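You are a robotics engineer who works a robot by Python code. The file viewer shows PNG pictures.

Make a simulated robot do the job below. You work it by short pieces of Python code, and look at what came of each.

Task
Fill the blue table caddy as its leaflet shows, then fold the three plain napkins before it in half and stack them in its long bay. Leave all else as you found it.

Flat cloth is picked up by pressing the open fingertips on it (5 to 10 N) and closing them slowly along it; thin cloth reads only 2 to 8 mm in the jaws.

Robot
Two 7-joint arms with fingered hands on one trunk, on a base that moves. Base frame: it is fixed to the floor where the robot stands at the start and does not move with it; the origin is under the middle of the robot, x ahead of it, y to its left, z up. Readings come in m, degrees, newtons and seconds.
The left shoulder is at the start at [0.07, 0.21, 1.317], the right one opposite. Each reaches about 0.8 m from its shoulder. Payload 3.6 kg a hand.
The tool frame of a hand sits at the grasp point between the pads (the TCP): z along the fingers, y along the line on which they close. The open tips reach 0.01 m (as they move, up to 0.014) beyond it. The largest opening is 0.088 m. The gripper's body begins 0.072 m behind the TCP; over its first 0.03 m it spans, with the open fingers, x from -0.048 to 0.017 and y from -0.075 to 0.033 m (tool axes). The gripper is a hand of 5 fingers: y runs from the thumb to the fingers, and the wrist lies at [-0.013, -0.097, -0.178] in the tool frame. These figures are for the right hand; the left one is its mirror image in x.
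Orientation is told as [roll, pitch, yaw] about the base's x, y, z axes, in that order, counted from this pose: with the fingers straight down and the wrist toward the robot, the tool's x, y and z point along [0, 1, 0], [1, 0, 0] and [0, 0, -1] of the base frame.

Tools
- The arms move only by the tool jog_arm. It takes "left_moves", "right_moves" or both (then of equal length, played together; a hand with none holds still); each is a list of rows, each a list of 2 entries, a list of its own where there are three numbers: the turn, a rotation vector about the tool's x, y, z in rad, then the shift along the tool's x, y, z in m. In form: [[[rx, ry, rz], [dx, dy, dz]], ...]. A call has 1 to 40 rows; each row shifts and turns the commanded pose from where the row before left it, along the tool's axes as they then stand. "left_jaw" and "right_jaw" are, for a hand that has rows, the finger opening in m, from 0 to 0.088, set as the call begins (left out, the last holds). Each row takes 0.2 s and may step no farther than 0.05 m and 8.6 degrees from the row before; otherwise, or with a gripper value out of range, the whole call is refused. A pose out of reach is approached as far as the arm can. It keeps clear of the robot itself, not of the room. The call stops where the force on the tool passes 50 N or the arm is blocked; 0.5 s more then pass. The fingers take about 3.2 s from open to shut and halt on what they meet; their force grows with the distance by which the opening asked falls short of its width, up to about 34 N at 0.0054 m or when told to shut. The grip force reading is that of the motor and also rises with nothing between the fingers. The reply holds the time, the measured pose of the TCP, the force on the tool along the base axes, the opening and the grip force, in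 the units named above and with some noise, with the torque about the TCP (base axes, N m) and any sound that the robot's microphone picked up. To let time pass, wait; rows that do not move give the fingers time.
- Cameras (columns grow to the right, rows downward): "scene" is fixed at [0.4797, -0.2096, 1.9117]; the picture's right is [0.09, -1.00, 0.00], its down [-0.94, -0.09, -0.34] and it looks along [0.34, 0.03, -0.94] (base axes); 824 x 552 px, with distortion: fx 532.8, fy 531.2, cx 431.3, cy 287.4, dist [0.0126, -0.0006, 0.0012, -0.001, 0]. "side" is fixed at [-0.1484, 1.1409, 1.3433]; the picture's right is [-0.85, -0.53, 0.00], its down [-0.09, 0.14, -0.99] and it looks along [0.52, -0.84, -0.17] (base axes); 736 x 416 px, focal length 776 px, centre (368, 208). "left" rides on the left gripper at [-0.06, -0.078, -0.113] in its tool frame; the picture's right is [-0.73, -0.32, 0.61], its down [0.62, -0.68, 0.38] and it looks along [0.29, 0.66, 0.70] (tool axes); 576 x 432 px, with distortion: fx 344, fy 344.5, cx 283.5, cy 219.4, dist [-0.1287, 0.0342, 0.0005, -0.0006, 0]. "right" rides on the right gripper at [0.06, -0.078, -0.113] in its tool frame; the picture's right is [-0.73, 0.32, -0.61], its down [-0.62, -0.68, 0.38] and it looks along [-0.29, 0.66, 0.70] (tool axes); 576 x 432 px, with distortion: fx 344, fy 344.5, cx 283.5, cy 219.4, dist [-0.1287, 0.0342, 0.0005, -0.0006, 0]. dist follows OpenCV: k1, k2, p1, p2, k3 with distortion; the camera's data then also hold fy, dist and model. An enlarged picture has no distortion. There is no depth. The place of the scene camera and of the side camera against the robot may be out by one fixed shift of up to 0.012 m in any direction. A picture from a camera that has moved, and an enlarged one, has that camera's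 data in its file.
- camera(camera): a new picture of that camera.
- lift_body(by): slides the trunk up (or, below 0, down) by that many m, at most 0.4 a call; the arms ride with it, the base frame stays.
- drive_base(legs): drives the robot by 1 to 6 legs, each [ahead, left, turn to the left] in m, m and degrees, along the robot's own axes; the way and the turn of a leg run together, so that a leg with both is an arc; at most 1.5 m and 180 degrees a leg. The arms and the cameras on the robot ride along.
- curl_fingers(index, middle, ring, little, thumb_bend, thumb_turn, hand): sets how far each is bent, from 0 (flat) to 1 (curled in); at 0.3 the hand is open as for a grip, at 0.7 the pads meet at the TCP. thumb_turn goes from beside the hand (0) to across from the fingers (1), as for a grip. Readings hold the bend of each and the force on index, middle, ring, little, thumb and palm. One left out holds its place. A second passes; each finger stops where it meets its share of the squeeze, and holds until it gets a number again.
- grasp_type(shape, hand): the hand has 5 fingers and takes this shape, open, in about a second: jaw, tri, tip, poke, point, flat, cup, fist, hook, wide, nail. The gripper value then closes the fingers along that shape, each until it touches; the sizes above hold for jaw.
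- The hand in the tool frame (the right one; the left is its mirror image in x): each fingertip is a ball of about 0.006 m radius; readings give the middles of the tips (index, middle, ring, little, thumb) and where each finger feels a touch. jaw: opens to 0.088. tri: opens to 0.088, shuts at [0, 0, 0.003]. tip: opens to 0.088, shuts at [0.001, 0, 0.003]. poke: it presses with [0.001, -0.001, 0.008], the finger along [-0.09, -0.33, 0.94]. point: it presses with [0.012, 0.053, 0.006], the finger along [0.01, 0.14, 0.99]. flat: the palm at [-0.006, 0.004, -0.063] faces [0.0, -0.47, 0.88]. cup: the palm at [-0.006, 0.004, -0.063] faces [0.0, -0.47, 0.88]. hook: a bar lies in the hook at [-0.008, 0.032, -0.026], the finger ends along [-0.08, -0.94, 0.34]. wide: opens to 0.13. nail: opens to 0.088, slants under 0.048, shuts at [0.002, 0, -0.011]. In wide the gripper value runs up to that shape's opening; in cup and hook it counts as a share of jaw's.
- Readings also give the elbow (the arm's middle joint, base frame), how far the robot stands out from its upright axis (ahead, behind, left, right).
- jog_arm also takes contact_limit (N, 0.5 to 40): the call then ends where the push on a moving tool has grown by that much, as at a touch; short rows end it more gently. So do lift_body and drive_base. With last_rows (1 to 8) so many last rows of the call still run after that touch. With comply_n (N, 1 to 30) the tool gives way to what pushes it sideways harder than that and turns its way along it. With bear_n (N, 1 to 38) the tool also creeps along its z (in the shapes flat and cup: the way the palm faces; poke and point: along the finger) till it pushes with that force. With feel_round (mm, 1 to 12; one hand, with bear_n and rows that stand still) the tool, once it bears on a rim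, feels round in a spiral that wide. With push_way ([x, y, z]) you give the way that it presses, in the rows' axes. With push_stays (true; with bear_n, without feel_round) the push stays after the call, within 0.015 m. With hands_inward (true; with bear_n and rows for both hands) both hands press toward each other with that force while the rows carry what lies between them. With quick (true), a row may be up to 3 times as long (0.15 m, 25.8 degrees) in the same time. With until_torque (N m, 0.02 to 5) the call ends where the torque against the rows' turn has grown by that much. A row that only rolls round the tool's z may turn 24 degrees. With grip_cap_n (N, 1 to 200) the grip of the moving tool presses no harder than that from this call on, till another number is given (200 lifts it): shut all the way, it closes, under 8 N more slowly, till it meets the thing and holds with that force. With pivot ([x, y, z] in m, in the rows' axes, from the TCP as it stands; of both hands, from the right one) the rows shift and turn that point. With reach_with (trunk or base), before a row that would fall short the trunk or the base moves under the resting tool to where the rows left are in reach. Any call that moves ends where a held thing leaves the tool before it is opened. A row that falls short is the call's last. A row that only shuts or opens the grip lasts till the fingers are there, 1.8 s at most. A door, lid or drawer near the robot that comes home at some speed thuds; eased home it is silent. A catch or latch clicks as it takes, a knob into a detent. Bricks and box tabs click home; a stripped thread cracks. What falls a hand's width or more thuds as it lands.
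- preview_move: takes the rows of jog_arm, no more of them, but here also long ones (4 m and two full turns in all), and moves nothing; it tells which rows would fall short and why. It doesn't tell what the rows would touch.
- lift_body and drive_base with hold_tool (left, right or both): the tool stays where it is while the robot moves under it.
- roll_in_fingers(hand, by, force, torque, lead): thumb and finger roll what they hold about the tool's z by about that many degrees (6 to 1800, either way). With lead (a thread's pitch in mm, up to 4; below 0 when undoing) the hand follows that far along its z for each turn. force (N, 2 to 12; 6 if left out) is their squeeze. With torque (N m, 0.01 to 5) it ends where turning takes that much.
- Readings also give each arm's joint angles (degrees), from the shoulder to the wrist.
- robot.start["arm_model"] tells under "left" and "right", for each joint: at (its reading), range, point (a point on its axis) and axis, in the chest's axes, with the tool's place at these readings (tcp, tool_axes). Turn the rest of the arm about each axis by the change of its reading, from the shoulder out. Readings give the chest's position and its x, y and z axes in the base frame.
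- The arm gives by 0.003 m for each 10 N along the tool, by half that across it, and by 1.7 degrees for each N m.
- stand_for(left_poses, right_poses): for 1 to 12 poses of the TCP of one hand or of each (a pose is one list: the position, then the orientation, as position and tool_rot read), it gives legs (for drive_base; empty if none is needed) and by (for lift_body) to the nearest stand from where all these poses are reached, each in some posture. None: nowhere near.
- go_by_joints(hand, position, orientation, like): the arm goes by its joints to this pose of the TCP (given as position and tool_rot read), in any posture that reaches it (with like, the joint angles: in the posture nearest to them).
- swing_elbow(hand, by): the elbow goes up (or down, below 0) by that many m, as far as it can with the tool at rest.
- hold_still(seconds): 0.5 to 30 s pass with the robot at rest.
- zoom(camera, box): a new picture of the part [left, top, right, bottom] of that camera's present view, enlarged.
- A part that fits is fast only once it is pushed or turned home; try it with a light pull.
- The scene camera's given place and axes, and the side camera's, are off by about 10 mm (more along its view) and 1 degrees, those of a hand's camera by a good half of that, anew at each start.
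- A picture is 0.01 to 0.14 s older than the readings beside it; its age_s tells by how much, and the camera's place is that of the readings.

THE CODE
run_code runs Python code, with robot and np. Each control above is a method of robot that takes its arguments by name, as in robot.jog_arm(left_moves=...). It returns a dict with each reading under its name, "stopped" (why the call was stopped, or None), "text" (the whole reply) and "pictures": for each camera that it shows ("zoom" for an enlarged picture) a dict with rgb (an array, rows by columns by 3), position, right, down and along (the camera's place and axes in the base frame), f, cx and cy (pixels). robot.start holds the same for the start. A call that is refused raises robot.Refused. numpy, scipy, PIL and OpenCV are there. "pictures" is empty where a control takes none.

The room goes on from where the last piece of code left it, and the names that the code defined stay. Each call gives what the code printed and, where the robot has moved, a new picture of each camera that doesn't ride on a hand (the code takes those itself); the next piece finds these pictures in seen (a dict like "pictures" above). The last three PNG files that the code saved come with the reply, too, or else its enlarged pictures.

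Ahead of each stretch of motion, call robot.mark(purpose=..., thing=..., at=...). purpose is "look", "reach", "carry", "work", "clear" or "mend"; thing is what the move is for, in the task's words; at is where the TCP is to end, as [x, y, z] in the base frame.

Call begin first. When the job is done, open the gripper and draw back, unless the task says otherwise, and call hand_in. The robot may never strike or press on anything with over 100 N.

Request:
begin()

```text
The code runs in /workdir/runs/start0.
clock: 0.0
left_position: [0.5674, 0.0347, 1.1216]
left_tool_rot: [0.1, 0.1, 0.0]
left_contact_force: [0.0, 0.0, 0.0]
left_moment: [0.0, 0.0, 0.0]
left_gripper_width: 0.0877
left_gripper_force: 0.1
left_shape: jaw
left_bend: [0.3, 0.3, 0.3, 0.3, 0.3, 0.97]
left_finger forces: [0.0, 0.1, 0.0, 0.0, 0.1, 0.0]
left_fingertips: [[-0.0036, 0.0493, 0.0023], [0.0092, 0.0501, 0.0026], [0.0225, 0.0503, 0.0005], [0.0357, 0.048, -0.0158], [-0.0006, -0.0503, 0.0013]]
left_joint angles: [101.7, 24.2, -107.5, 99.7, 60.5, -68.5, 84.9]
left_elbow: [0.357, 0.311, 1.367]
right_position: [0.3296, -0.3263, 0.9951]
right_tool_rot: [0.0, 0.1, 0.0]
right_contact_force: [0.0, 0.0, 0.0]
right_moment: [0.0, 0.0, 0.0]
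right_gripper_width: 0.0877
right_gripper_force: 0.0
right_shape: jaw
right_bend: [0.3, 0.3, 0.3, 0.3, 0.3, 0.97]
right_finger forces: [0.1, 0.0, 0.0, 0.0, 0.0, 0.0]
right_fingertips: [[0.0049, 0.0483, 0.0017], [-0.0084, 0.0496, 0.0035], [-0.0227, 0.0501, -0.0001], [-0.0362, 0.0479, -0.0161], [-0.0004, -0.0504, 0.0011]]
right_joint angles: [-36.2, 38.4, 22.3, 142.0, 34.0, -71.0, 18.9]
right_elbow: [-0.046, -0.409, 1.112]
trunk travel left (down, up): [-0.852, 0.088]
robot x, y, heading: [0.0015, 0.0014, -0.1]
stands out: [0.63, 0.27, 0.38, 0.48]
chest position: [0.0025, -0.0011, 1.3165]
chest axes: [[1.0, 0.0, -0.0019], [0.0, 1.0, 0.0008], [0.0019, -0.0008, 1.0]]
at 0 s; pictures: scene, side
```

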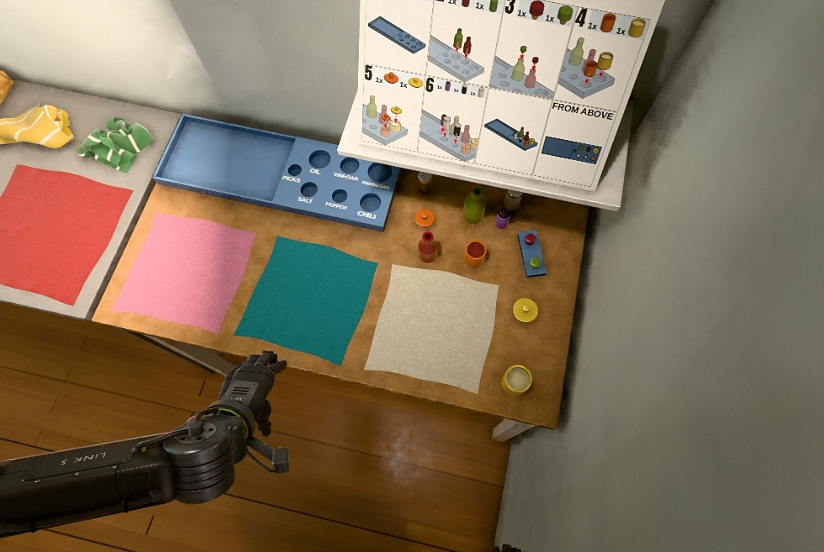

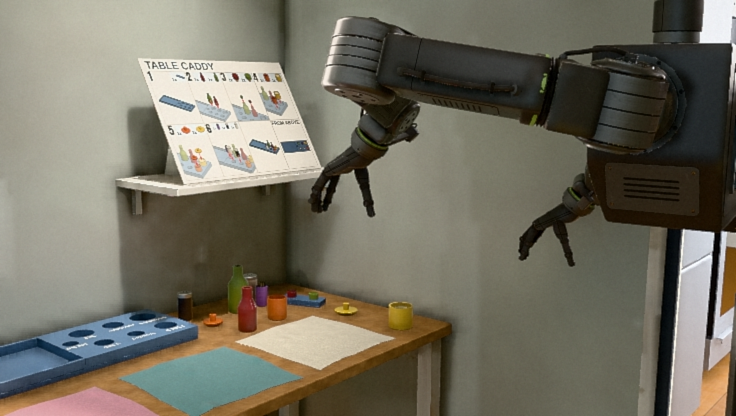

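```python
from PIL import Image
import cv2, json
print(robot.start.keys())
print(robot.start['arm_model'])
def save(p,name):
    Image.fromarray(p['rgb']).save(name)
def Z(cam,box,name):
    r=robot.zoom(camera=cam,box=box)
    p=r['pictures']['zoom']; save(p,name); return p
p=Z('scene',[350,0,515,100],'a.png')
p=Z('scene',[500,0,665,110],'b.png')
p=Z('scene',[350,70,515,180],'c.png')
print(p.keys(), p['rgb'].shape)
```

```text
dict_keys(['stopped', 'text', 'clock', 'left_position', 'left_tool_rot', 'left_contact_force', 'left_moment', 'left_gripper_width', 'left_gripper_force', 'left_shape', 'left_bend', 'left_finger forces', 'left_fingertips', 'left_joint angles', 'left_elbow', 'right_position', 'right_tool_rot', 'right_contact_force', 'right_moment', 'right_gripper_width', 'right_gripper_force', 'right_shape', 'right_bend', 'right_finger forces', 'right_fingertips', 'right_joint angles', 'right_elbow', 'trunk travel left (down, up)', 'robot x, y, heading', 'stands out', 'chest position', 'chest axes', 'pictures', 'arm_model'])
{'left': {'at': [101.67, 24.17, -107.46, 99.68, 60.46, -68.52, 84.91], 'range': [[-66.0, 170.0], [-23.0, 147.0], [-147.0, 147.0], [2.0, 144.0], [-164.0, 164.0], [-81.0, 81.0], [-172.0, 172.0]], 'point': [[0.0675, 0.1435, 0.0002], [0.0675, 0.2114, 0.0001], [0.1497, 0.2491, 0.0172], [0.3544, 0.3117, 0.0509], [0.4089, 0.2328, 0.0327], [0.4658, 0.0493, -0.0151], [0.499, 0.0493, -0.0589]], 'axis': [[0.0, -1.0, 0.0008], [-0.2042, 0.0008, 0.9789], [-0.8931, -0.4097, -0.1859], [0.0745, 0.2729, -0.9592], [-0.2872, 0.9269, 0.2414], [-0.7941, -0.0895, -0.6012], [-0.6036, 0.0003, 0.7973]], 'slides': [False, False, False, False, False, False, False], 'tcp': [0.5631, 0.0366, -0.1927], 'tool_axes': [[-0.0005, 1.0, -0.0007], [1.0, 0.0005, 0.0023], [0.0023, -0.0007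, -1.0]]}, 'right': {'at': [-36.23, 38.39, 22.27, 142.04, 33.95, -71.01, 18.91], 'range': [[-66.0, 170.0], [-23.0, 147.0], [-147.0, 147.0], [2.0, 144.0], [-164.0, 164.0], [-81.0, 81.0], [-172.0, 172.0]], 'point': [[0.0675, -0.1413, 0.0004], [0.0675, -0.2092, 0.0005], [0.0249, -0.2664, -0.0578], [-0.0485, -0.4085, -0.204], [0.0483, -0.3978, -0.1973], [0.2284, -0.337, -0.1418], [0.2616, -0.3371, -0.1856]], 'axis': [[0.0, -1.0, 0.0008], [-0.8078, 0.0005, 0.5895], [-0.4621, -0.6215, -0.6326], [0.0326, -0.7248, 0.6882], [0.9094, 0.3071, 0.2803], [0.2586, -0.9457, 0.1972], [0.6039, -0.001, -0.7971]], 'slides': [False, False, False, False, False, False, False], 'tcp': [0.3258, -0.3247, -0.3194], 'tool_axes': [[-0.0003, 1.0, -0.0015], [1.0, 0.0003, 0.0026], [0.0026, -0.0015, -1.0]]}}
dict_keys(['position', 'right', 'down', 'along', 'f', 'cx', 'cy', 'age_s', 'rgb']) (549, 824, 3)
at 0 s; pictures: a.png, b.png, c.png
```

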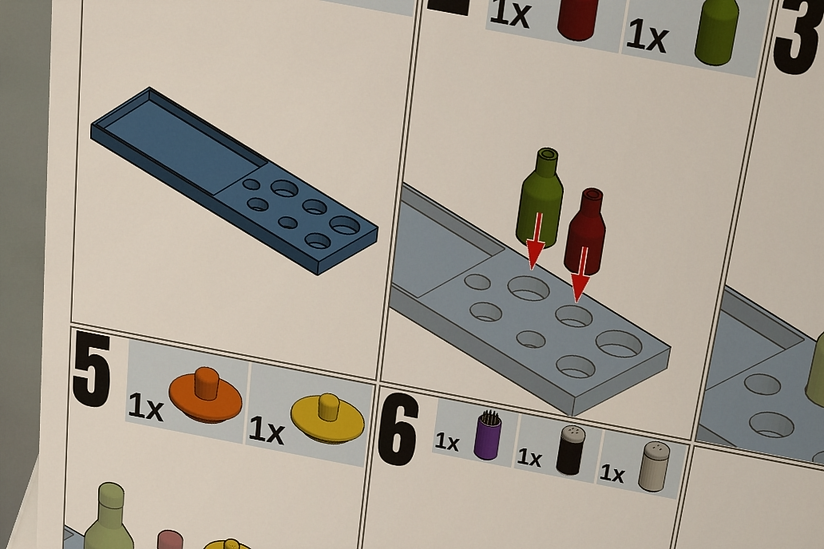

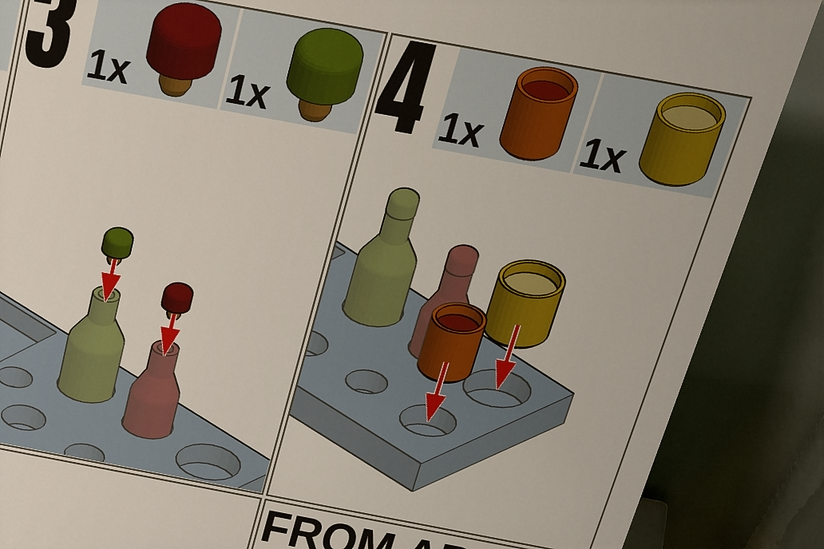

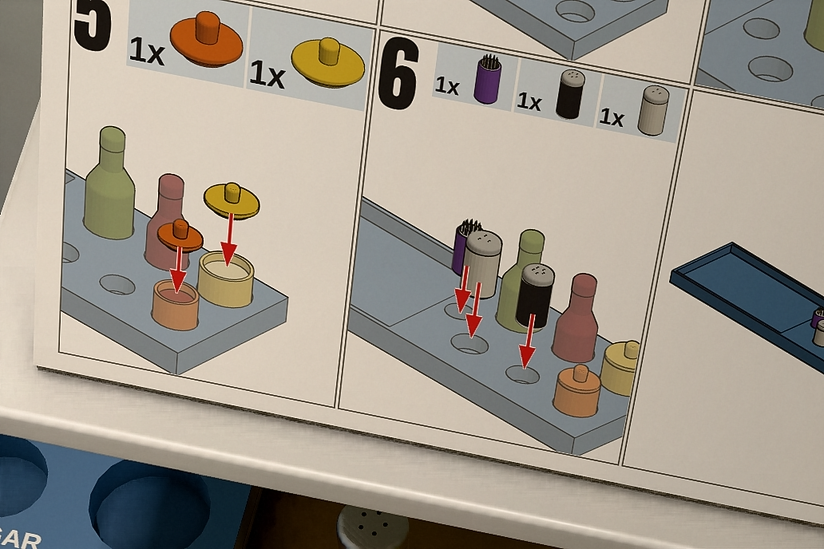

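```python
p=Z('scene',[470,85,635,195],'a.png')
p=Z('scene',[270,125,420,235],'b.png')
p=Z('scene',[400,165,565,285],'c.png')
```

```text
at 0 s; pictures: a.png, b.png, c.png
```

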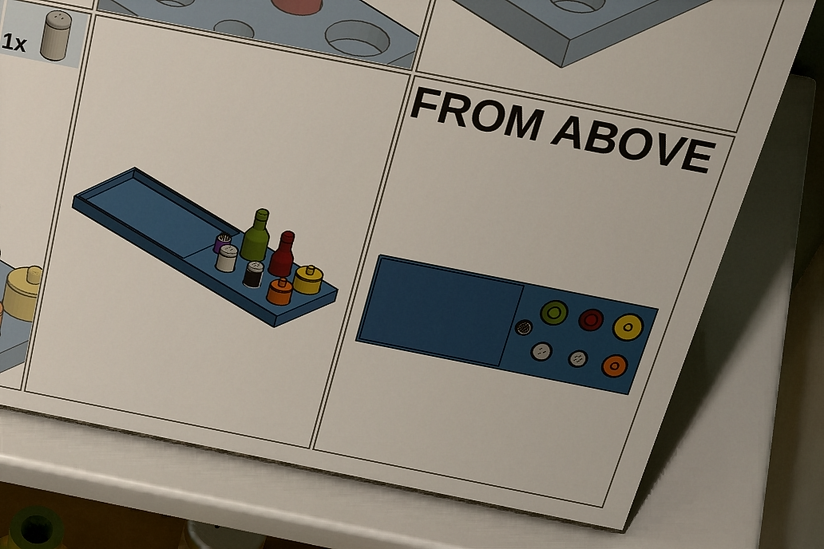

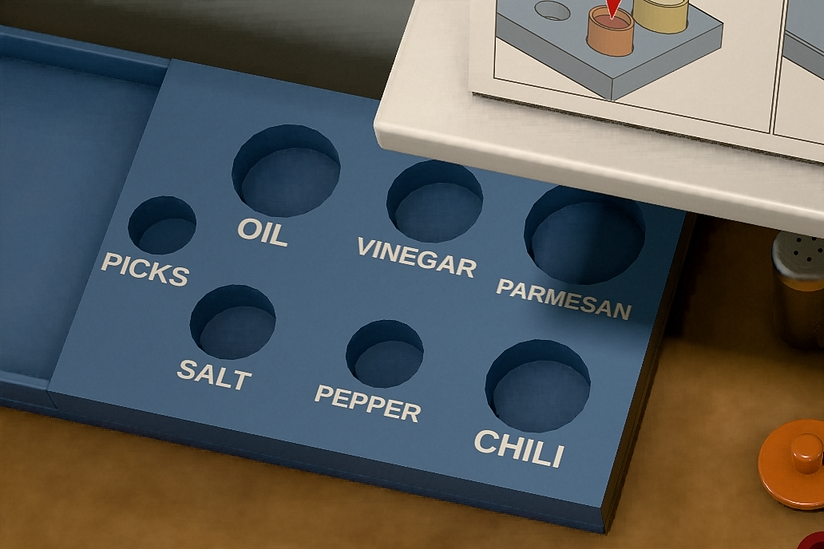

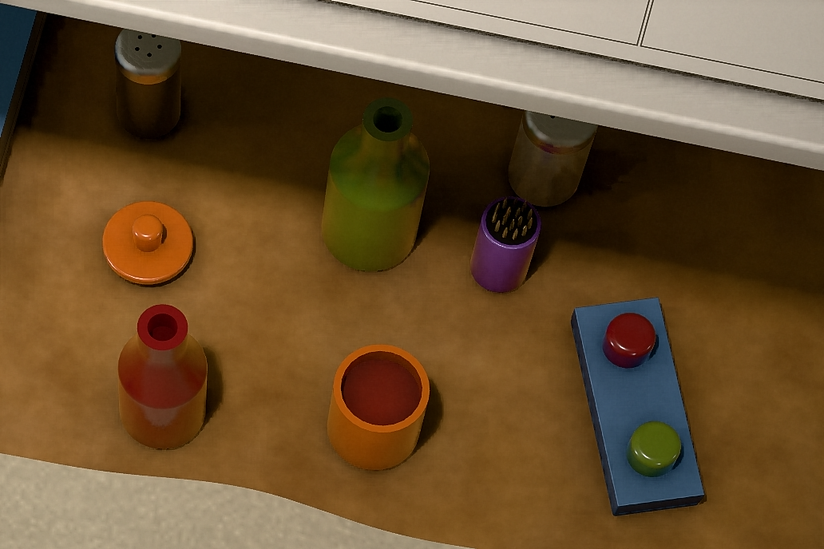

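```python
p=Z('side',[130,50,340,200],'a.png')
p=Z('side',[160,250,320,350],'b.png')
p=Z('side',[270,260,430,360],'c.png')
```

```text
at 0 s; pictures: a.png, b.png, c.png
```

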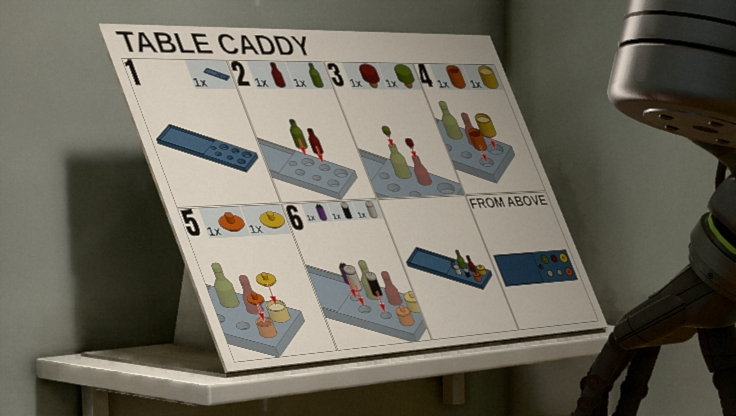

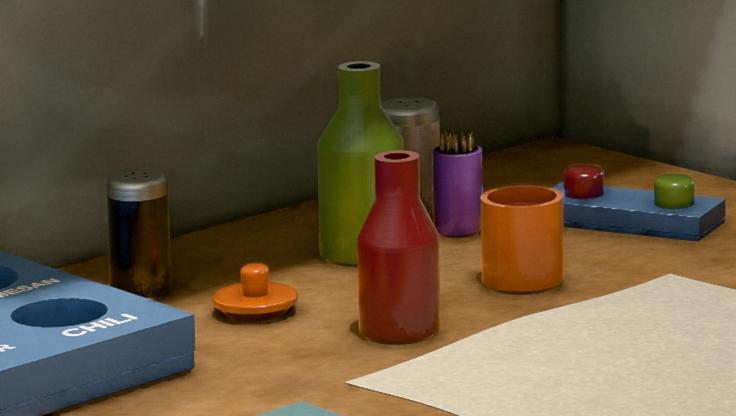

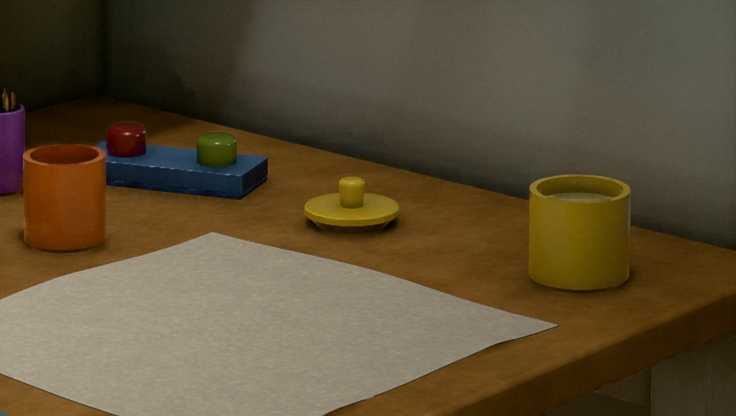

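```python
for k in ['scene','side']:
    p=robot.start['pictures'][k]
    print({a:b for a,b in p.items() if a!='rgb'})
def ray(p,u,v):
    fx=p['f']; fy=p.get('fy',fx)
    if p.get('dist') is not None and np.any(np.array(p.get('dist'))!=0):
        K=np.array([[fx,0,p['cx']],[0,fy,p['cy']],[0,0,1.]])
        x,y=cv2.undistortPoints(np.array([[[u,v]]],float),K,np.array(p['dist'],float))[0,0]
    else:
        x=(u-p['cx'])/fx; y=(v-p['cy'])/fy
    d=np.array(p['right'])*x+np.array(p['down'])*y+np.array(p['along'])
    return np.array(p['position'],float), d/np.linalg.norm(d)
def onz(p,u,v,z):
    o,d=ray(p,u,v); return o+d*(z-o[2])/d[2]
def proj(p,X):
    X=np.atleast_2d(np.array(X,float))-np.array(p['position'])
    c=np.stack([X@np.array(p['right']),X@np.array(p['down']),X@np.array(p['along'])],1)
    fx=p['f']; fy=p.get('fy',fx)
    K=np.array([[fx,0,p['cx']],[0,fy,p['cy']],[0,0,1.]])
    d=np.array(p['dist'],float) if p.get('dist') is not None else np.zeros(5)
    return cv2.projectPoints(c,np.zeros(3),np.zeros(3),K,d)[0][:,0]
def tri(*obs):
    A=np.zeros((3,3));b=np.zeros(3);R=[]
    for p,u,v in obs:
        o,d=ray(p,u,v);M=np.eye(3)-np.outer(d,d);A+=M;b+=M@o;R.append((o,M))
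    X=np.linalg.solve(A,b)
    return X,[float(np.linalg.norm(M@(X-o))) for o,M in R]
sc1=Z('scene',[400,165,565,285],'a.png')
sd1=Z('side',[160,250,320,350],'b.png')
print({a:b for a,b in sc1.items() if a!='rgb'})
np.set_printoptions(precision=4,suppress=True)
for n,a,b in [('green top',(387,120),(359,66)),('red top',(162,327),(397,156)),('orange pot top',(381,385),(522,194)),('red stopper',(630,335),(584,169)),('green stopper',(655,444),(674,179)),('orange knob',(147,228),(254,267)),('pepper',(148,48),(137,175)),('picks',(512,222),(458,150))]:
    print(n,tri((sc1,*a),(sd1,*b)))
```

```text
{'position': array([ 0.4797, -0.2096,  1.9117]), 'right': array([ 0.0911, -0.9958,  0.    ]), 'down': array([-0.9367, -0.0857, -0.3394]), 'along': array([ 0.338 ,  0.0309, -0.9406]), 'f': 532.8, 'cx': 431.3, 'cy': 287.4, 'fy': 531.2, 'dist': array([ 0.0126, -0.0006,  0.0012, -0.001 ,  0.    ]), 'model': 'radial', 'age_s': 0.05}
{'position': array([-0.1484,  1.1409,  1.3433]), 'right': array([-0.8476, -0.5307,  0.    ]), 'down': array([-0.0878,  0.1402, -0.9862]), 'along': array([ 0.5234, -0.8359, -0.1654]), 'f': 776.3, 'cx': 368.0, 'cy': 208.0, 'age_s': 0.028}
{'position': array([ 0.4797, -0.2096,  1.9117]), 'right': array([ 0.0911, -0.9958,  0.    ]), 'down': array([-0.9367, -0.0857, -0.3394]), 'along': array([ 0.338 ,  0.0309, -0.9406]), 'f': 2431.7, 'cx': 178.1, 'cy': 560.3, 'age_s': 0.05}
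green top (array([ 1.0869, -0.2509,  0.8898]), [0.008251346239037791, 0.008251346239038115])
red top (array([ 0.9747, -0.1532,  0.8752]), [0.007741442216848025, 0.007741442216847923])
orange pot top (array([ 0.9755, -0.2602,  0.8282]), [0.007602822252365889, 0.007602822252365704])
red stopper (array([ 1.0249, -0.3834,  0.8063]), [0.008598807082568858, 0.008598807082568834])
green stopper (array([ 0.9672, -0.3975,  0.8056]), [0.008571559209247018, 0.008571559209247416])
orange knob (array([ 1.0649, -0.1361,  0.8019]), [0.008690310556738884, 0.008690310556738773])
pepper (array([ 1.1451, -0.1291,  0.8437]), [0.009041381290088564, 0.009041381290088333])
picks (array([ 1.0718, -0.3198,  0.826 ]), [0.008022124337870806, 0.008022124337870808])
at 0 s; pictures: a.png, b.png
```

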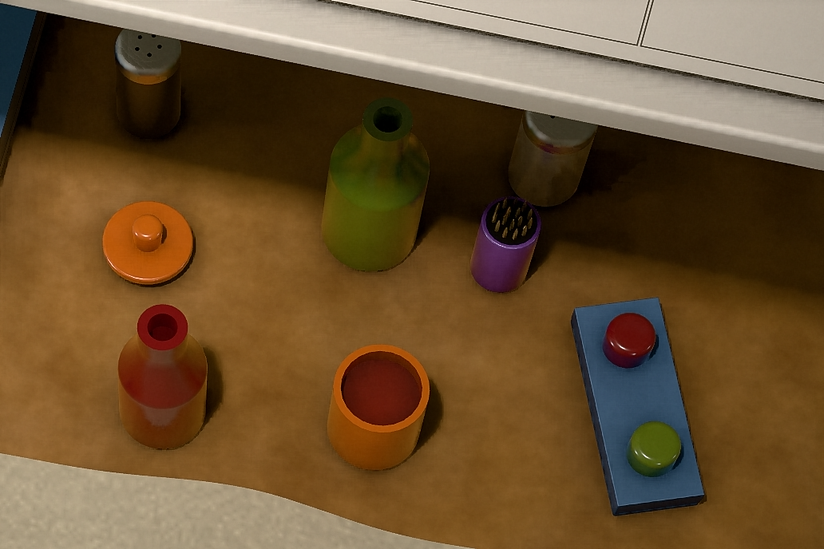

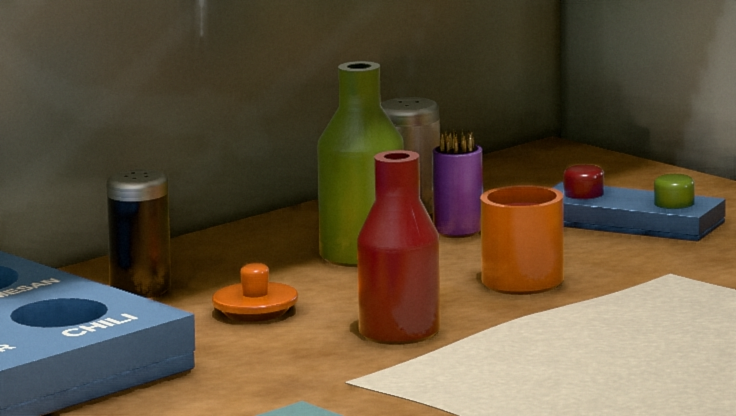

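```python
def C(cam,name=None):
    p=robot.camera(camera=cam)['pictures'][cam]
    if name: save(p,name)
    return p
L0=C('left','a.png'); R0=C('right','b.png')
print({a:b for a,b in L0.items() if a!='rgb'})
print({a:b for a,b in R0.items() if a!='rgb'})
S0=C('scene'); D0=C('side')
```

```text
{'position': array([ 0.49  , -0.0242,  1.2352]), 'right': array([-0.3244, -0.7258, -0.6066]), 'down': array([-0.6814,  0.6241, -0.3823]), 'along': array([ 0.656 ,  0.2894, -0.697 ]), 'f': 344.0, 'cx': 283.5, 'cy': 219.4, 'fy': 344.5, 'dist': array([-0.1287,  0.0342,  0.0005, -0.0006,  0.    ]), 'model': 'radial', 'age_s': 0.034}
{'position': array([ 0.2532, -0.2666,  1.1094]), 'right': array([ 0.3231, -0.7258,  0.6073]), 'down': array([-0.6822, -0.6234, -0.382 ]), 'along': array([ 0.6558, -0.2909, -0.6966]), 'f': 344.0, 'cx': 283.5, 'cy': 219.4, 'fy': 344.5, 'dist': array([-0.1287,  0.0342,  0.0005, -0.0006,  0.    ]), 'model': 'radial', 'age_s': 0.032}
at 0 s; pictures: a.png, b.png
```

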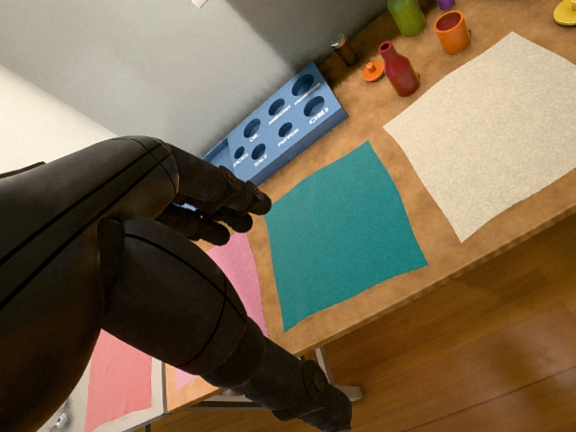

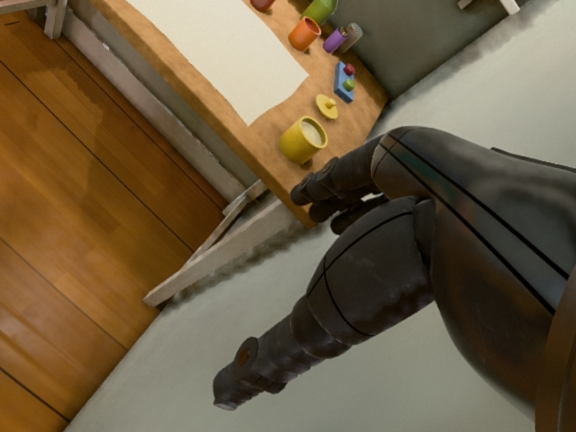

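```python
P={}
P['L1']=Z('left',[220,40,380,160],'L1.png')
P['L2']=Z('left',[340,0,540,150],'L2.png')
P['L3']=Z('left',[250,130,490,340],'L3.png')
P['R1']=Z('right',[225,0,405,135],'R1.png')
P['R2']=Z('right',[230,80,370,185],'R2.png')
P['S1']=Z('scene',[270,125,420,235],'S1.png')
P['S2']=sc1; save(sc1,'S2.png')
P['S3']=Z('scene',[430,280,590,440],'S3.png')
P['S4']=Z('scene',[215,215,425,385],'S4.png')
P['S5']=Z('scene',[90,195,300,345],'S5.png')
P['S6']=Z('scene',[140,100,320,220],'S6.png')
P['D1']=sd1; save(sd1,'D1.png')
P['D2']=Z('side',[270,260,430,360],'D2.png')
P['D3']=Z('side',[40,295,210,390],'D3.png')
P['D4']=Z('side',[100,300,320,416],'D4.png')
for k in ['L1','L2','L3']: save(P[k],k+'.png')
```

```text
at 0 s; pictures: L1.png, L2.png, L3.png
```

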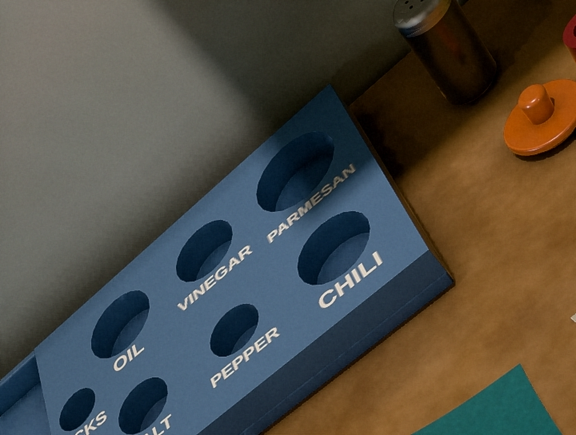

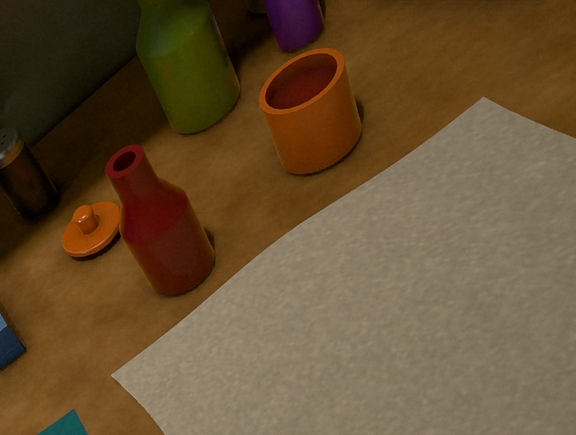

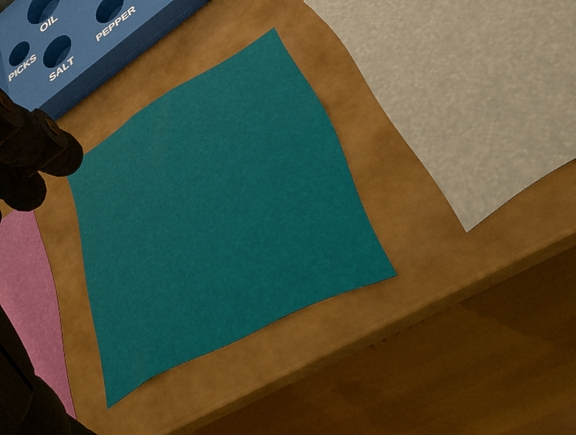

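View /workdir/runs/start0/R1.png

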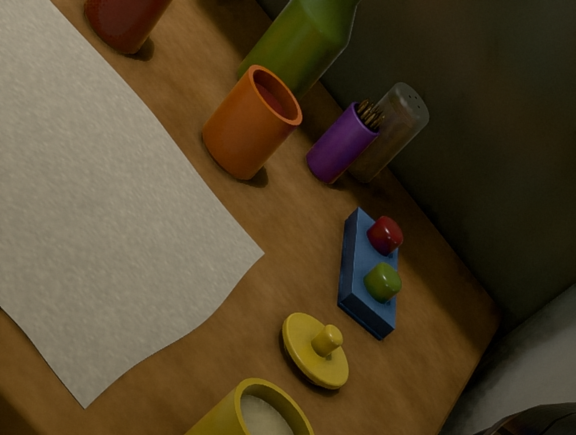

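View /workdir/runs/start0/R2.png

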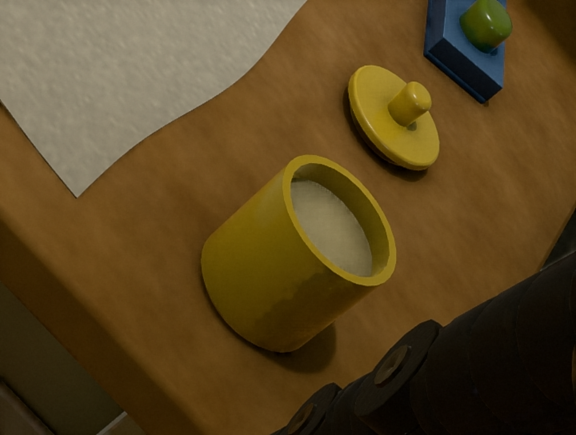

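View /workdir/runs/start0/S3.png

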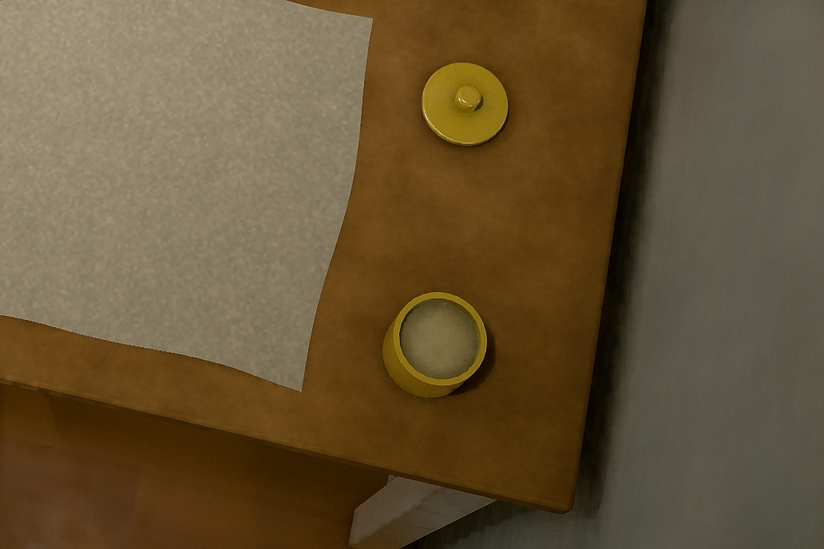

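View /workdir/runs/start0/S4.png

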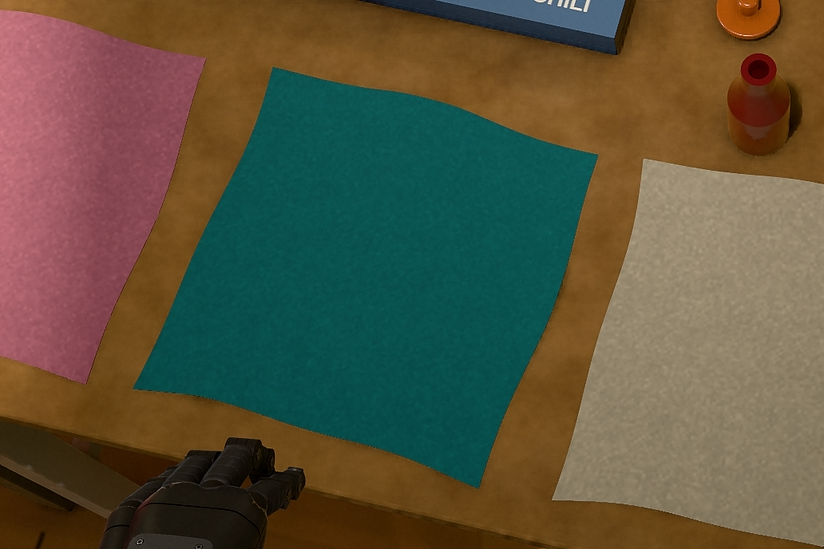

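View /workdir/runs/start0/S5.png

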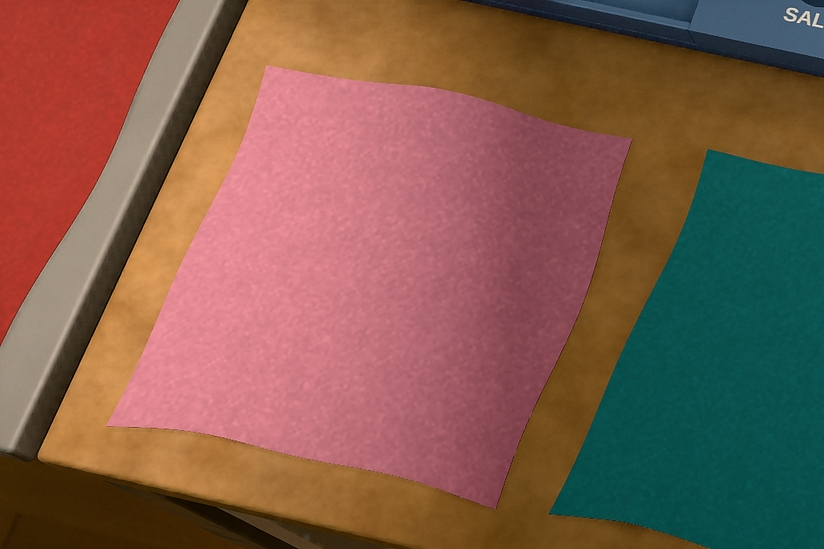

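View /workdir/runs/start0/S6.png

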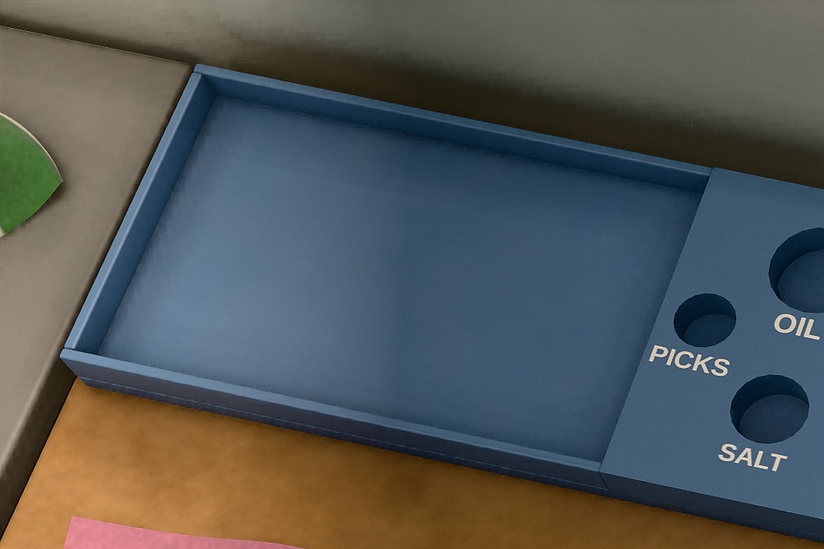

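View /workdir/runs/start0/D3.png

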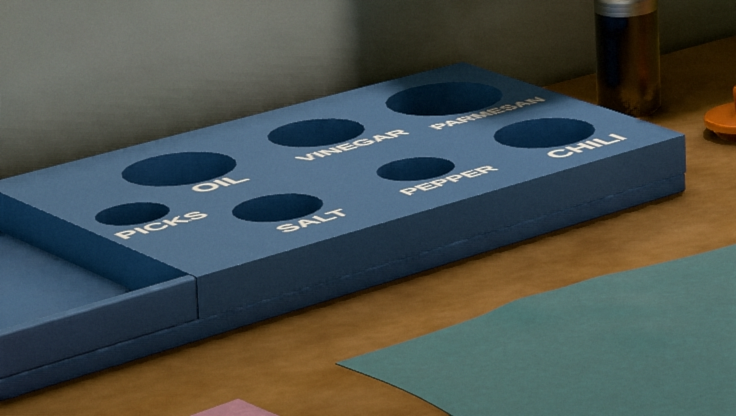

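View /workdir/runs/start0/D4.png

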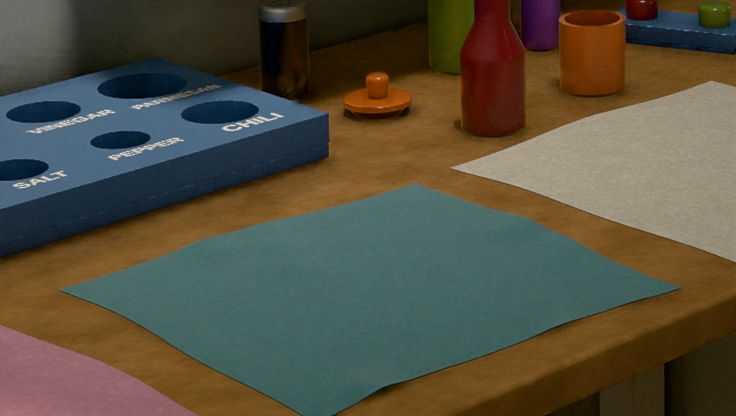

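```python
from scipy.spatial.transform import Rotation as Rot
from scipy.optimize import least_squares
P['D5']=Z('side',[100,150,340,230],'D5.png')
P['S7']=Z('scene',[320,90,650,230],'S7.png')
P['D6']=Z('side',[290,130,410,230],'D6.png')
```

```text
at 0 s; pictures: D5.png, S7.png, D6.png
```

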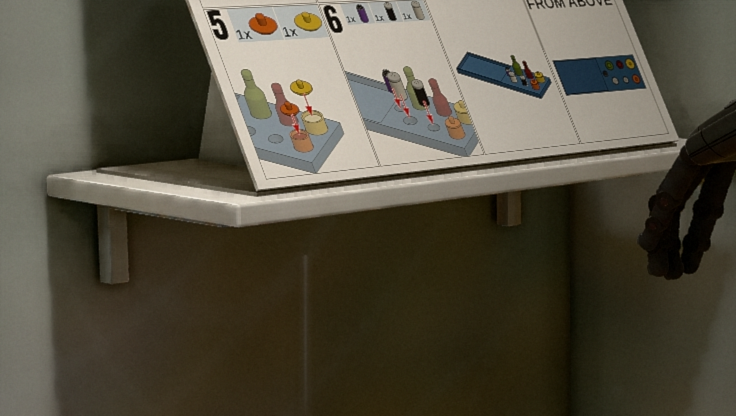

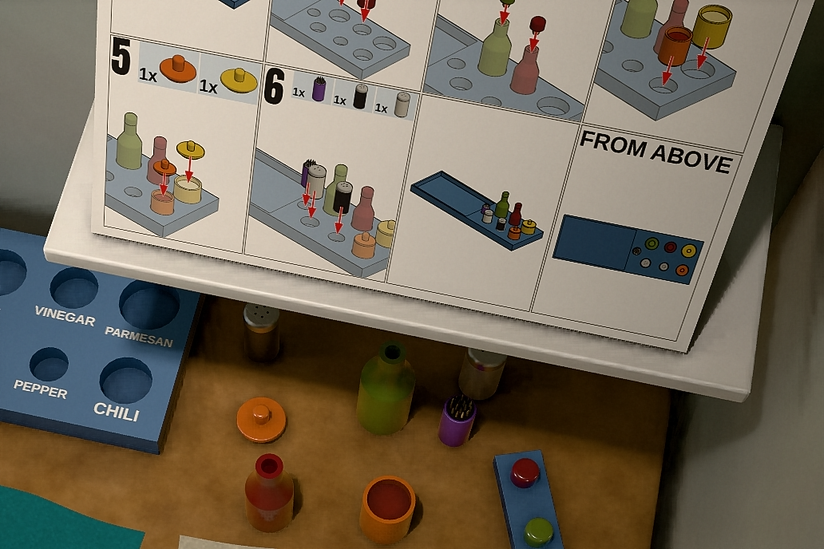

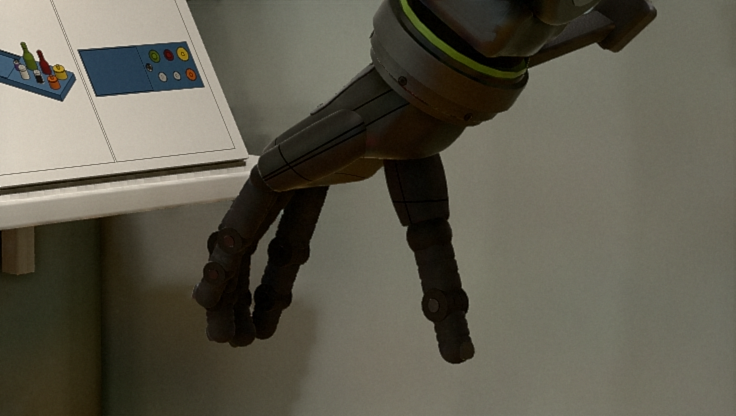

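```python
B0=np.array([[0,1,0],[1,0,0],[0,0,-1.]]).T  # columns tool x,y,z
def Rtool(rpy):
    return Rot.from_euler('xyz',rpy,degrees=True).as_matrix()@B0
def rpy_of(R): return Rot.from_matrix(R@B0.T).as_euler('xyz',degrees=True)
CAMOF={'L':'left','R':'right','S':'scene','D':'side'}
OBS={
'W_FL':[('S4',643,159),('L2',111,375),('D1',346,382),('D4',449,168)],
'W_FR':[('S3',373,18),('L2',484,97),('R1',264,253),('D1',671,274),('D2',211,232)],
'W_NR':[('S3',301,391),('R1',85,408),('R2',77,197),('D2',557,325)],
'W_NL':[('S4',552,499),('L3',467,232)],
'T_FR':[('S4',598,155),('L1',521,364),('L3',274,28),('D4',415,183)],
'T_FL':[('S4',273,67),('S5',708,149),('D4',59,290),('D3',336,362)],
'T_NR':[('S4',480,488),('L3',397,274),('D4',681,289)],
'T_NL':[('S4',133,388),('S5',549,514),('L3',108,408)],
'K_FR':[('S5',631,140),('S4',205,59),('D3',239,399)],
'cad_NR':[('S1',603,507),('L1',429,248),('D3',685,135),('D1',194,315)],
'cad_FR':[('L1',329,85),('D3',461,62)],
'h_oil':[('S1',286,170.5),('L1',120,324),('D3',179,169)],
'h_vin':[('S1',434.5,201),('L1',204,251),('D3',316,133)],
'h_parm':[('S1',584.5,234),('L1',295,171),('D3',444,99)],
'h_chili':[('S1',538,385),('L1',333.5,248),('D3',544.5,133)],
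'h_pep':[('S1',385,353.5),('L1',234,330),('D3',415,169)],
'h_salt':[('S1',232.5,321.5),('L1',143,405),('D3',277.5,208)],
'h_picks':[('S1',162,225),('L1',77,409),('D3',132,213.5)],
'red_top':[('S2',162,327),('D1',397,156),('L2',125,161)],
'green_top':[('S2',387,120),('D1',359,66)],
'opot_top':[('S2',381,385),('D1',522,194),('L2',302,81),('R1',275,95)],
'ypot_top':[('S3',440.5,338.5),('R2',340,220),('D2',580,186)],
'yknob':[('S3',468,96),('R2',420,95),('D2',351,180)],
'oknob':[('S2',147,228),('D1',254,267),('L1',532,93)],
'rstop':[('S2',630,335),('D1',584,169),('R1',392,231)],
'gstop':[('S2',655,444),('D1',674,179),('R1',390,278)],
'pep_top':[('S2',148,48),('D1',137,175),('L1',414,8)],
'salt_top':[('D1',410,102),('R1',413,102)],
'picks_top':[('S2',512,222),('D1',458,150),('R1',366,119)],
'shelf_NL':[('S7',44,248),('D5',239,205)],
'leaf_NL':[('S7',92,231),('D5',257,190)],
'leaf_NR':[('S7',687,351),('D5',678,141),('D6',249,157)],
}
FIXED={}  # known 3D points
r0=robot.start
RL=Rtool(r0['left_tool_rot']); 
FIXED['lthumb']=(np.array(r0['left_position'])+RL@np.array(r0['left_fingertips'][4]),[('D6',457,349)])
FIXED['lindex']=(np.array(r0['left_position'])+RL@np.array(r0['left_fingertips'][0]),[('D6',265,326)])
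def corr(p,c):
    # c: 3 shift + 3 rotvec, in the camera's own axes
    Rc=np.stack([p['right'],p['down'],p['along']],1)
    u,s,vt=np.linalg.svd(Rc); Rc=u@vt
    R2=Rc@Rot.from_rotvec(c[3:]).as_matrix()
    q=dict(p); q['position']=np.array(p['position'])+Rc@c[:3]
    q['right'],q['down'],q['along']=R2.T
    return q
CAMS=['scene','side','left','right']
SIG={'scene':[.008,.008,.012,.012,.012,.012],'side':[.008,.008,.012,.012,.012,.012],'left':[.003,.003,.005,.006,.006,.006],'right':[.003,.003,.005,.006,.006,.006]}
def bundle(OBS,FIXED,groups=(),verbose=True,zfix={}):
    names=list(OBS)
    X0=[tri(*[(P[k],u,v) for k,u,v in OBS[n]])[0] for n in names]
    x0=np.concatenate([np.zeros(24),np.ravel(X0)])
    def res(x,det=False):
        cc={c:x[6*i:6*i+6] for i,c in enumerate(CAMS)}
        Q={}
        def q(k):
            if k not in Q: Q[k]=corr(P[k],cc[CAMOF[k[0]]])
            return Q[k]
        X=dict(zip(names,x[24:].reshape(-1,3)))
        r=[];D={}
        for n in names:
            for k,u,v in OBS[n]:
                e=proj(q(k),X[n])[0]-[u,v]; r+=list(e/1.5); D[n,k]=e
        for n,(Xf,ob) in FIXED.items():
            for k,u,v in ob:
                e=proj(q(k),Xf)[0]-[u,v]; r+=list(e/6); D[n,k]=e
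        for c in CAMS: r+=list(cc[c]/SIG[c])
        for g in groups:
            zz=np.array([X[n][2] for n in g]); r+=list((zz-zz.mean())/0.0007)
        for n,z in zfix.items(): r.append((X[n][2]-z)/0.0007)
        if det: return cc,X,D
        return np.array(r)
    s=least_squares(res,x0,loss='soft_l1',f_scale=2.,x_scale=0.01)
    cc,X,D=res(s.x,True)
    if verbose:
        for c in CAMS: print(c,cc[c][:3]*1000,np.degrees(cc[c][3:]))
        for n in names: print(n,X[n],' '.join('%s:%.1f'%(k,np.linalg.norm(D[n,k])) for k,u,v in OBS[n]))
        for n in FIXED: print(n,[D[n,k] for k,u,v in FIXED[n][1]])
    return cc,X
G=[[n for n in OBS if n[:2] in('W_','T_','K_')],[n for n in OBS if n[:2]=='h_' or n[:3]=='cad']]
CC,X=bundle(OBS,FIXED,G)
```

```text
scene [-5.0505  1.468  -4.4391] [-0.1767  0.1167 -0.2032]
side [ 9.8732 -2.6804  1.9456] [ 0.0565  0.2706 -0.6282]
left [ 0.3144 -0.1195  7.0447] [-0.0041 -0.1838  0.2349]
right [-0.5006  1.3784 -0.5154] [-0.1654  0.0262  0.0981]
W_FL [ 0.9274 -0.0757  0.784 ] S4:0.4 L2:0.6 D1:1.0 D4:0.9
W_FR [ 0.8988 -0.3215  0.7837] S3:0.2 L2:0.7 R1:1.1 D1:1.6 D2:1.1
W_NR [ 0.6518 -0.2904  0.784 ] S3:1.1 R1:0.8 R2:0.5 D2:0.3
W_NL [ 0.6798 -0.0444  0.7837] S4:0.3 L3:0.3
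T_FR [ 0.9272 -0.0433  0.7836] S4:0.2 L1:0.8 L3:0.7 D4:0.7
T_FL [0.9732 0.1996 0.7837] S4:0.2 S5:0.2 D4:0.6 D3:0.5
T_NR [0.6831 0.0049 0.7835] S4:1.1 L3:0.6 D4:0.6
T_NL [0.7279 0.2481 0.7837] S4:0.5 S5:0.7 L3:0.6
K_FR [0.9747 0.2497 0.7838] S5:0.1 S4:0.0 D3:0.2
cad_NR [ 1.0061 -0.0484  0.8135] S1:0.7 L1:1.1 D3:0.4 D1:0.7
cad_FR [ 1.1913 -0.0716  0.8138] L1:0.1 D3:0.2
h_oil [1.1696 0.1255 0.8137] S1:0.3 L1:0.2 D3:0.3
h_vin [1.1596 0.0519 0.8137] S1:0.4 L1:0.2 D3:0.4
h_parm [ 1.149  -0.022   0.8138] S1:0.9 L1:0.9 D3:0.7
h_chili [ 1.0654 -0.0108  0.8138] S1:0.5 L1:0.3 D3:0.5
h_pep [1.0754 0.0632 0.8138] S1:0.3 L1:0.3 D3:0.1
h_salt [1.0853 0.1369 0.8138] S1:0.6 L1:0.4 D3:0.4
h_picks [1.1339 0.1795 0.8139] S1:0.3 L1:0.1 D3:0.3
red_top [ 0.9589 -0.1552  0.8819] S2:0.2 D1:0.3 L2:0.3
green_top [ 1.0702 -0.252   0.8964] S2:0.1 D1:0.1
opot_top [ 0.9592 -0.2617  0.835 ] S2:2.0 D1:0.9 L2:1.7 R1:1.4
ypot_top [ 0.6816 -0.366   0.8357] S3:0.6 R2:0.9 D2:1.0
yknob [ 0.8428 -0.3819  0.8092] S3:0.6 R2:0.7 D2:0.4
oknob [ 1.048  -0.139   0.8086] S2:1.2 D1:1.2 L1:1.5
rstop [ 1.0085 -0.3845  0.8137] S2:0.6 D1:0.5 R1:1.0
gstop [ 0.9512 -0.3986  0.8134] S2:0.6 D1:0.4 R1:1.0
pep_top [ 1.1268 -0.1295  0.8497] S2:4.5 D1:1.7 L1:5.9
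salt_top [ 1.1074 -0.3399  0.8507] D1:0.6 R1:0.6
picks_top [ 1.0546 -0.3203  0.834 ] S2:0.7 D1:1.6 R1:1.3
shelf_NL [0.9998 0.006  1.1192] S7:0.5 D5:0.5
leaf_NL [ 1.0143 -0.026   1.1242] S7:0.7 D5:0.7
leaf_NR [ 0.9574 -0.4395  1.1249] S7:0.1 D5:1.0 D6:0.8
lthumb [array([3.5605, 1.0097])]
lindex [array([-1.7879,  2.0061])]
at 0 s; pictures: none, as the robot has not moved
```

```python
def Q(p,cam=None):
    if isinstance(p,str): cam=CAMOF[p[0]]; p=P[p]
    return corr(p,CC[cam])
P['S0']=S0;P['D0']=D0;P['R0']=R0;P['L0']=L0
ZT=0.782
print('table NR',onz(Q('S3'),572,512,ZT),'right edge far',onz(Q('S3'),645,0,ZT),'front',onz(Q('S3'),0,380,ZT),'NL',onz(Q('S5'),38,458,ZT))
print('table far right corner',onz(Q('D1'),560,137,ZT),onz(Q('R1'),503,318,ZT),'far edge',onz(Q('D1'),180,235,ZT),onz(Q('L1'),410,55,ZT))
print('wall floor',onz(Q('S0'),510,450,0),onz(Q('S0'),497,545,0),onz(Q('R0'),160,312,0),onz(Q('R0'),65,428,0))
print('shelf back left',onz(Q('D5'),48,175,1.119),'shelf NR',onz(Q('S7'),750,393,1.119), 'shelf underside',tri((Q('S7'),44,260),(Q('D5'),239,226)))
print('bay', [onz(Q('S6'),u,v,0.8138) for u,v in [(195,64),(712,168),(60,355),(598,471)]])
print('bay inner', [onz(Q('S6'),u,v,0.8138) for u,v in [(203,73),(708,177),(77,350),(601,461)]])
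print('pink',[onz(Q('S5'),u,v,0.7837) for u,v in [(266,66),(631,140),(496,509),(107,426)]])
P['D7']=Z('side',[530,0,736,416],'a.png')
P['S8']=Z('scene',[400,380,660,552],'b.png')
P['S9']=Z('scene',[0,260,300,460],'c.png')
```

```text
table NR [ 0.5948 -0.4572  0.782 ] right edge far [ 0.9294 -0.5006  0.782 ] front [ 0.6408 -0.1051  0.782 ] NL [0.733  0.5632 0.782 ]
table far right corner [ 1.1402 -0.53    0.782 ] [ 1.1458 -0.5299  0.782 ] far edge [ 1.1885 -0.224   0.782 ] [ 1.2001 -0.1218  0.782 ]
wall floor [ 0.5917 -0.4719  0.    ] [ 0.293  -0.4426  0.    ] [ 0.6268 -0.4796  0.    ] [ 0.2322 -0.4281  0.    ]
shelf back left [ 1.2201 -0.0228  1.119 ] shelf NR [ 0.9328 -0.4832  1.119 ] shelf underside (array([0.9987, 0.008 , 1.1056]), [0.000586729037908794, 0.0005867290379086578])
bay [array([1.266 , 0.4838, 0.8138]), array([1.227 , 0.1926, 0.8138]), array([1.0816, 0.5081, 0.8138]), array([1.0414, 0.2178, 0.8138])]
bay inner [array([1.2606, 0.478 , 0.8138]), array([1.2212, 0.1937, 0.8138]), array([1.0853, 0.5001, 0.8138]), array([1.0472, 0.2174, 0.8138])]
pink [array([1.0042, 0.4958, 0.7837]), array([0.9747, 0.2497, 0.7837]), array([0.7276, 0.2804, 0.7837]), array([0.7563, 0.5266, 0.7837])]
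at 0 s; pictures: a.png, b.png, c.png
```

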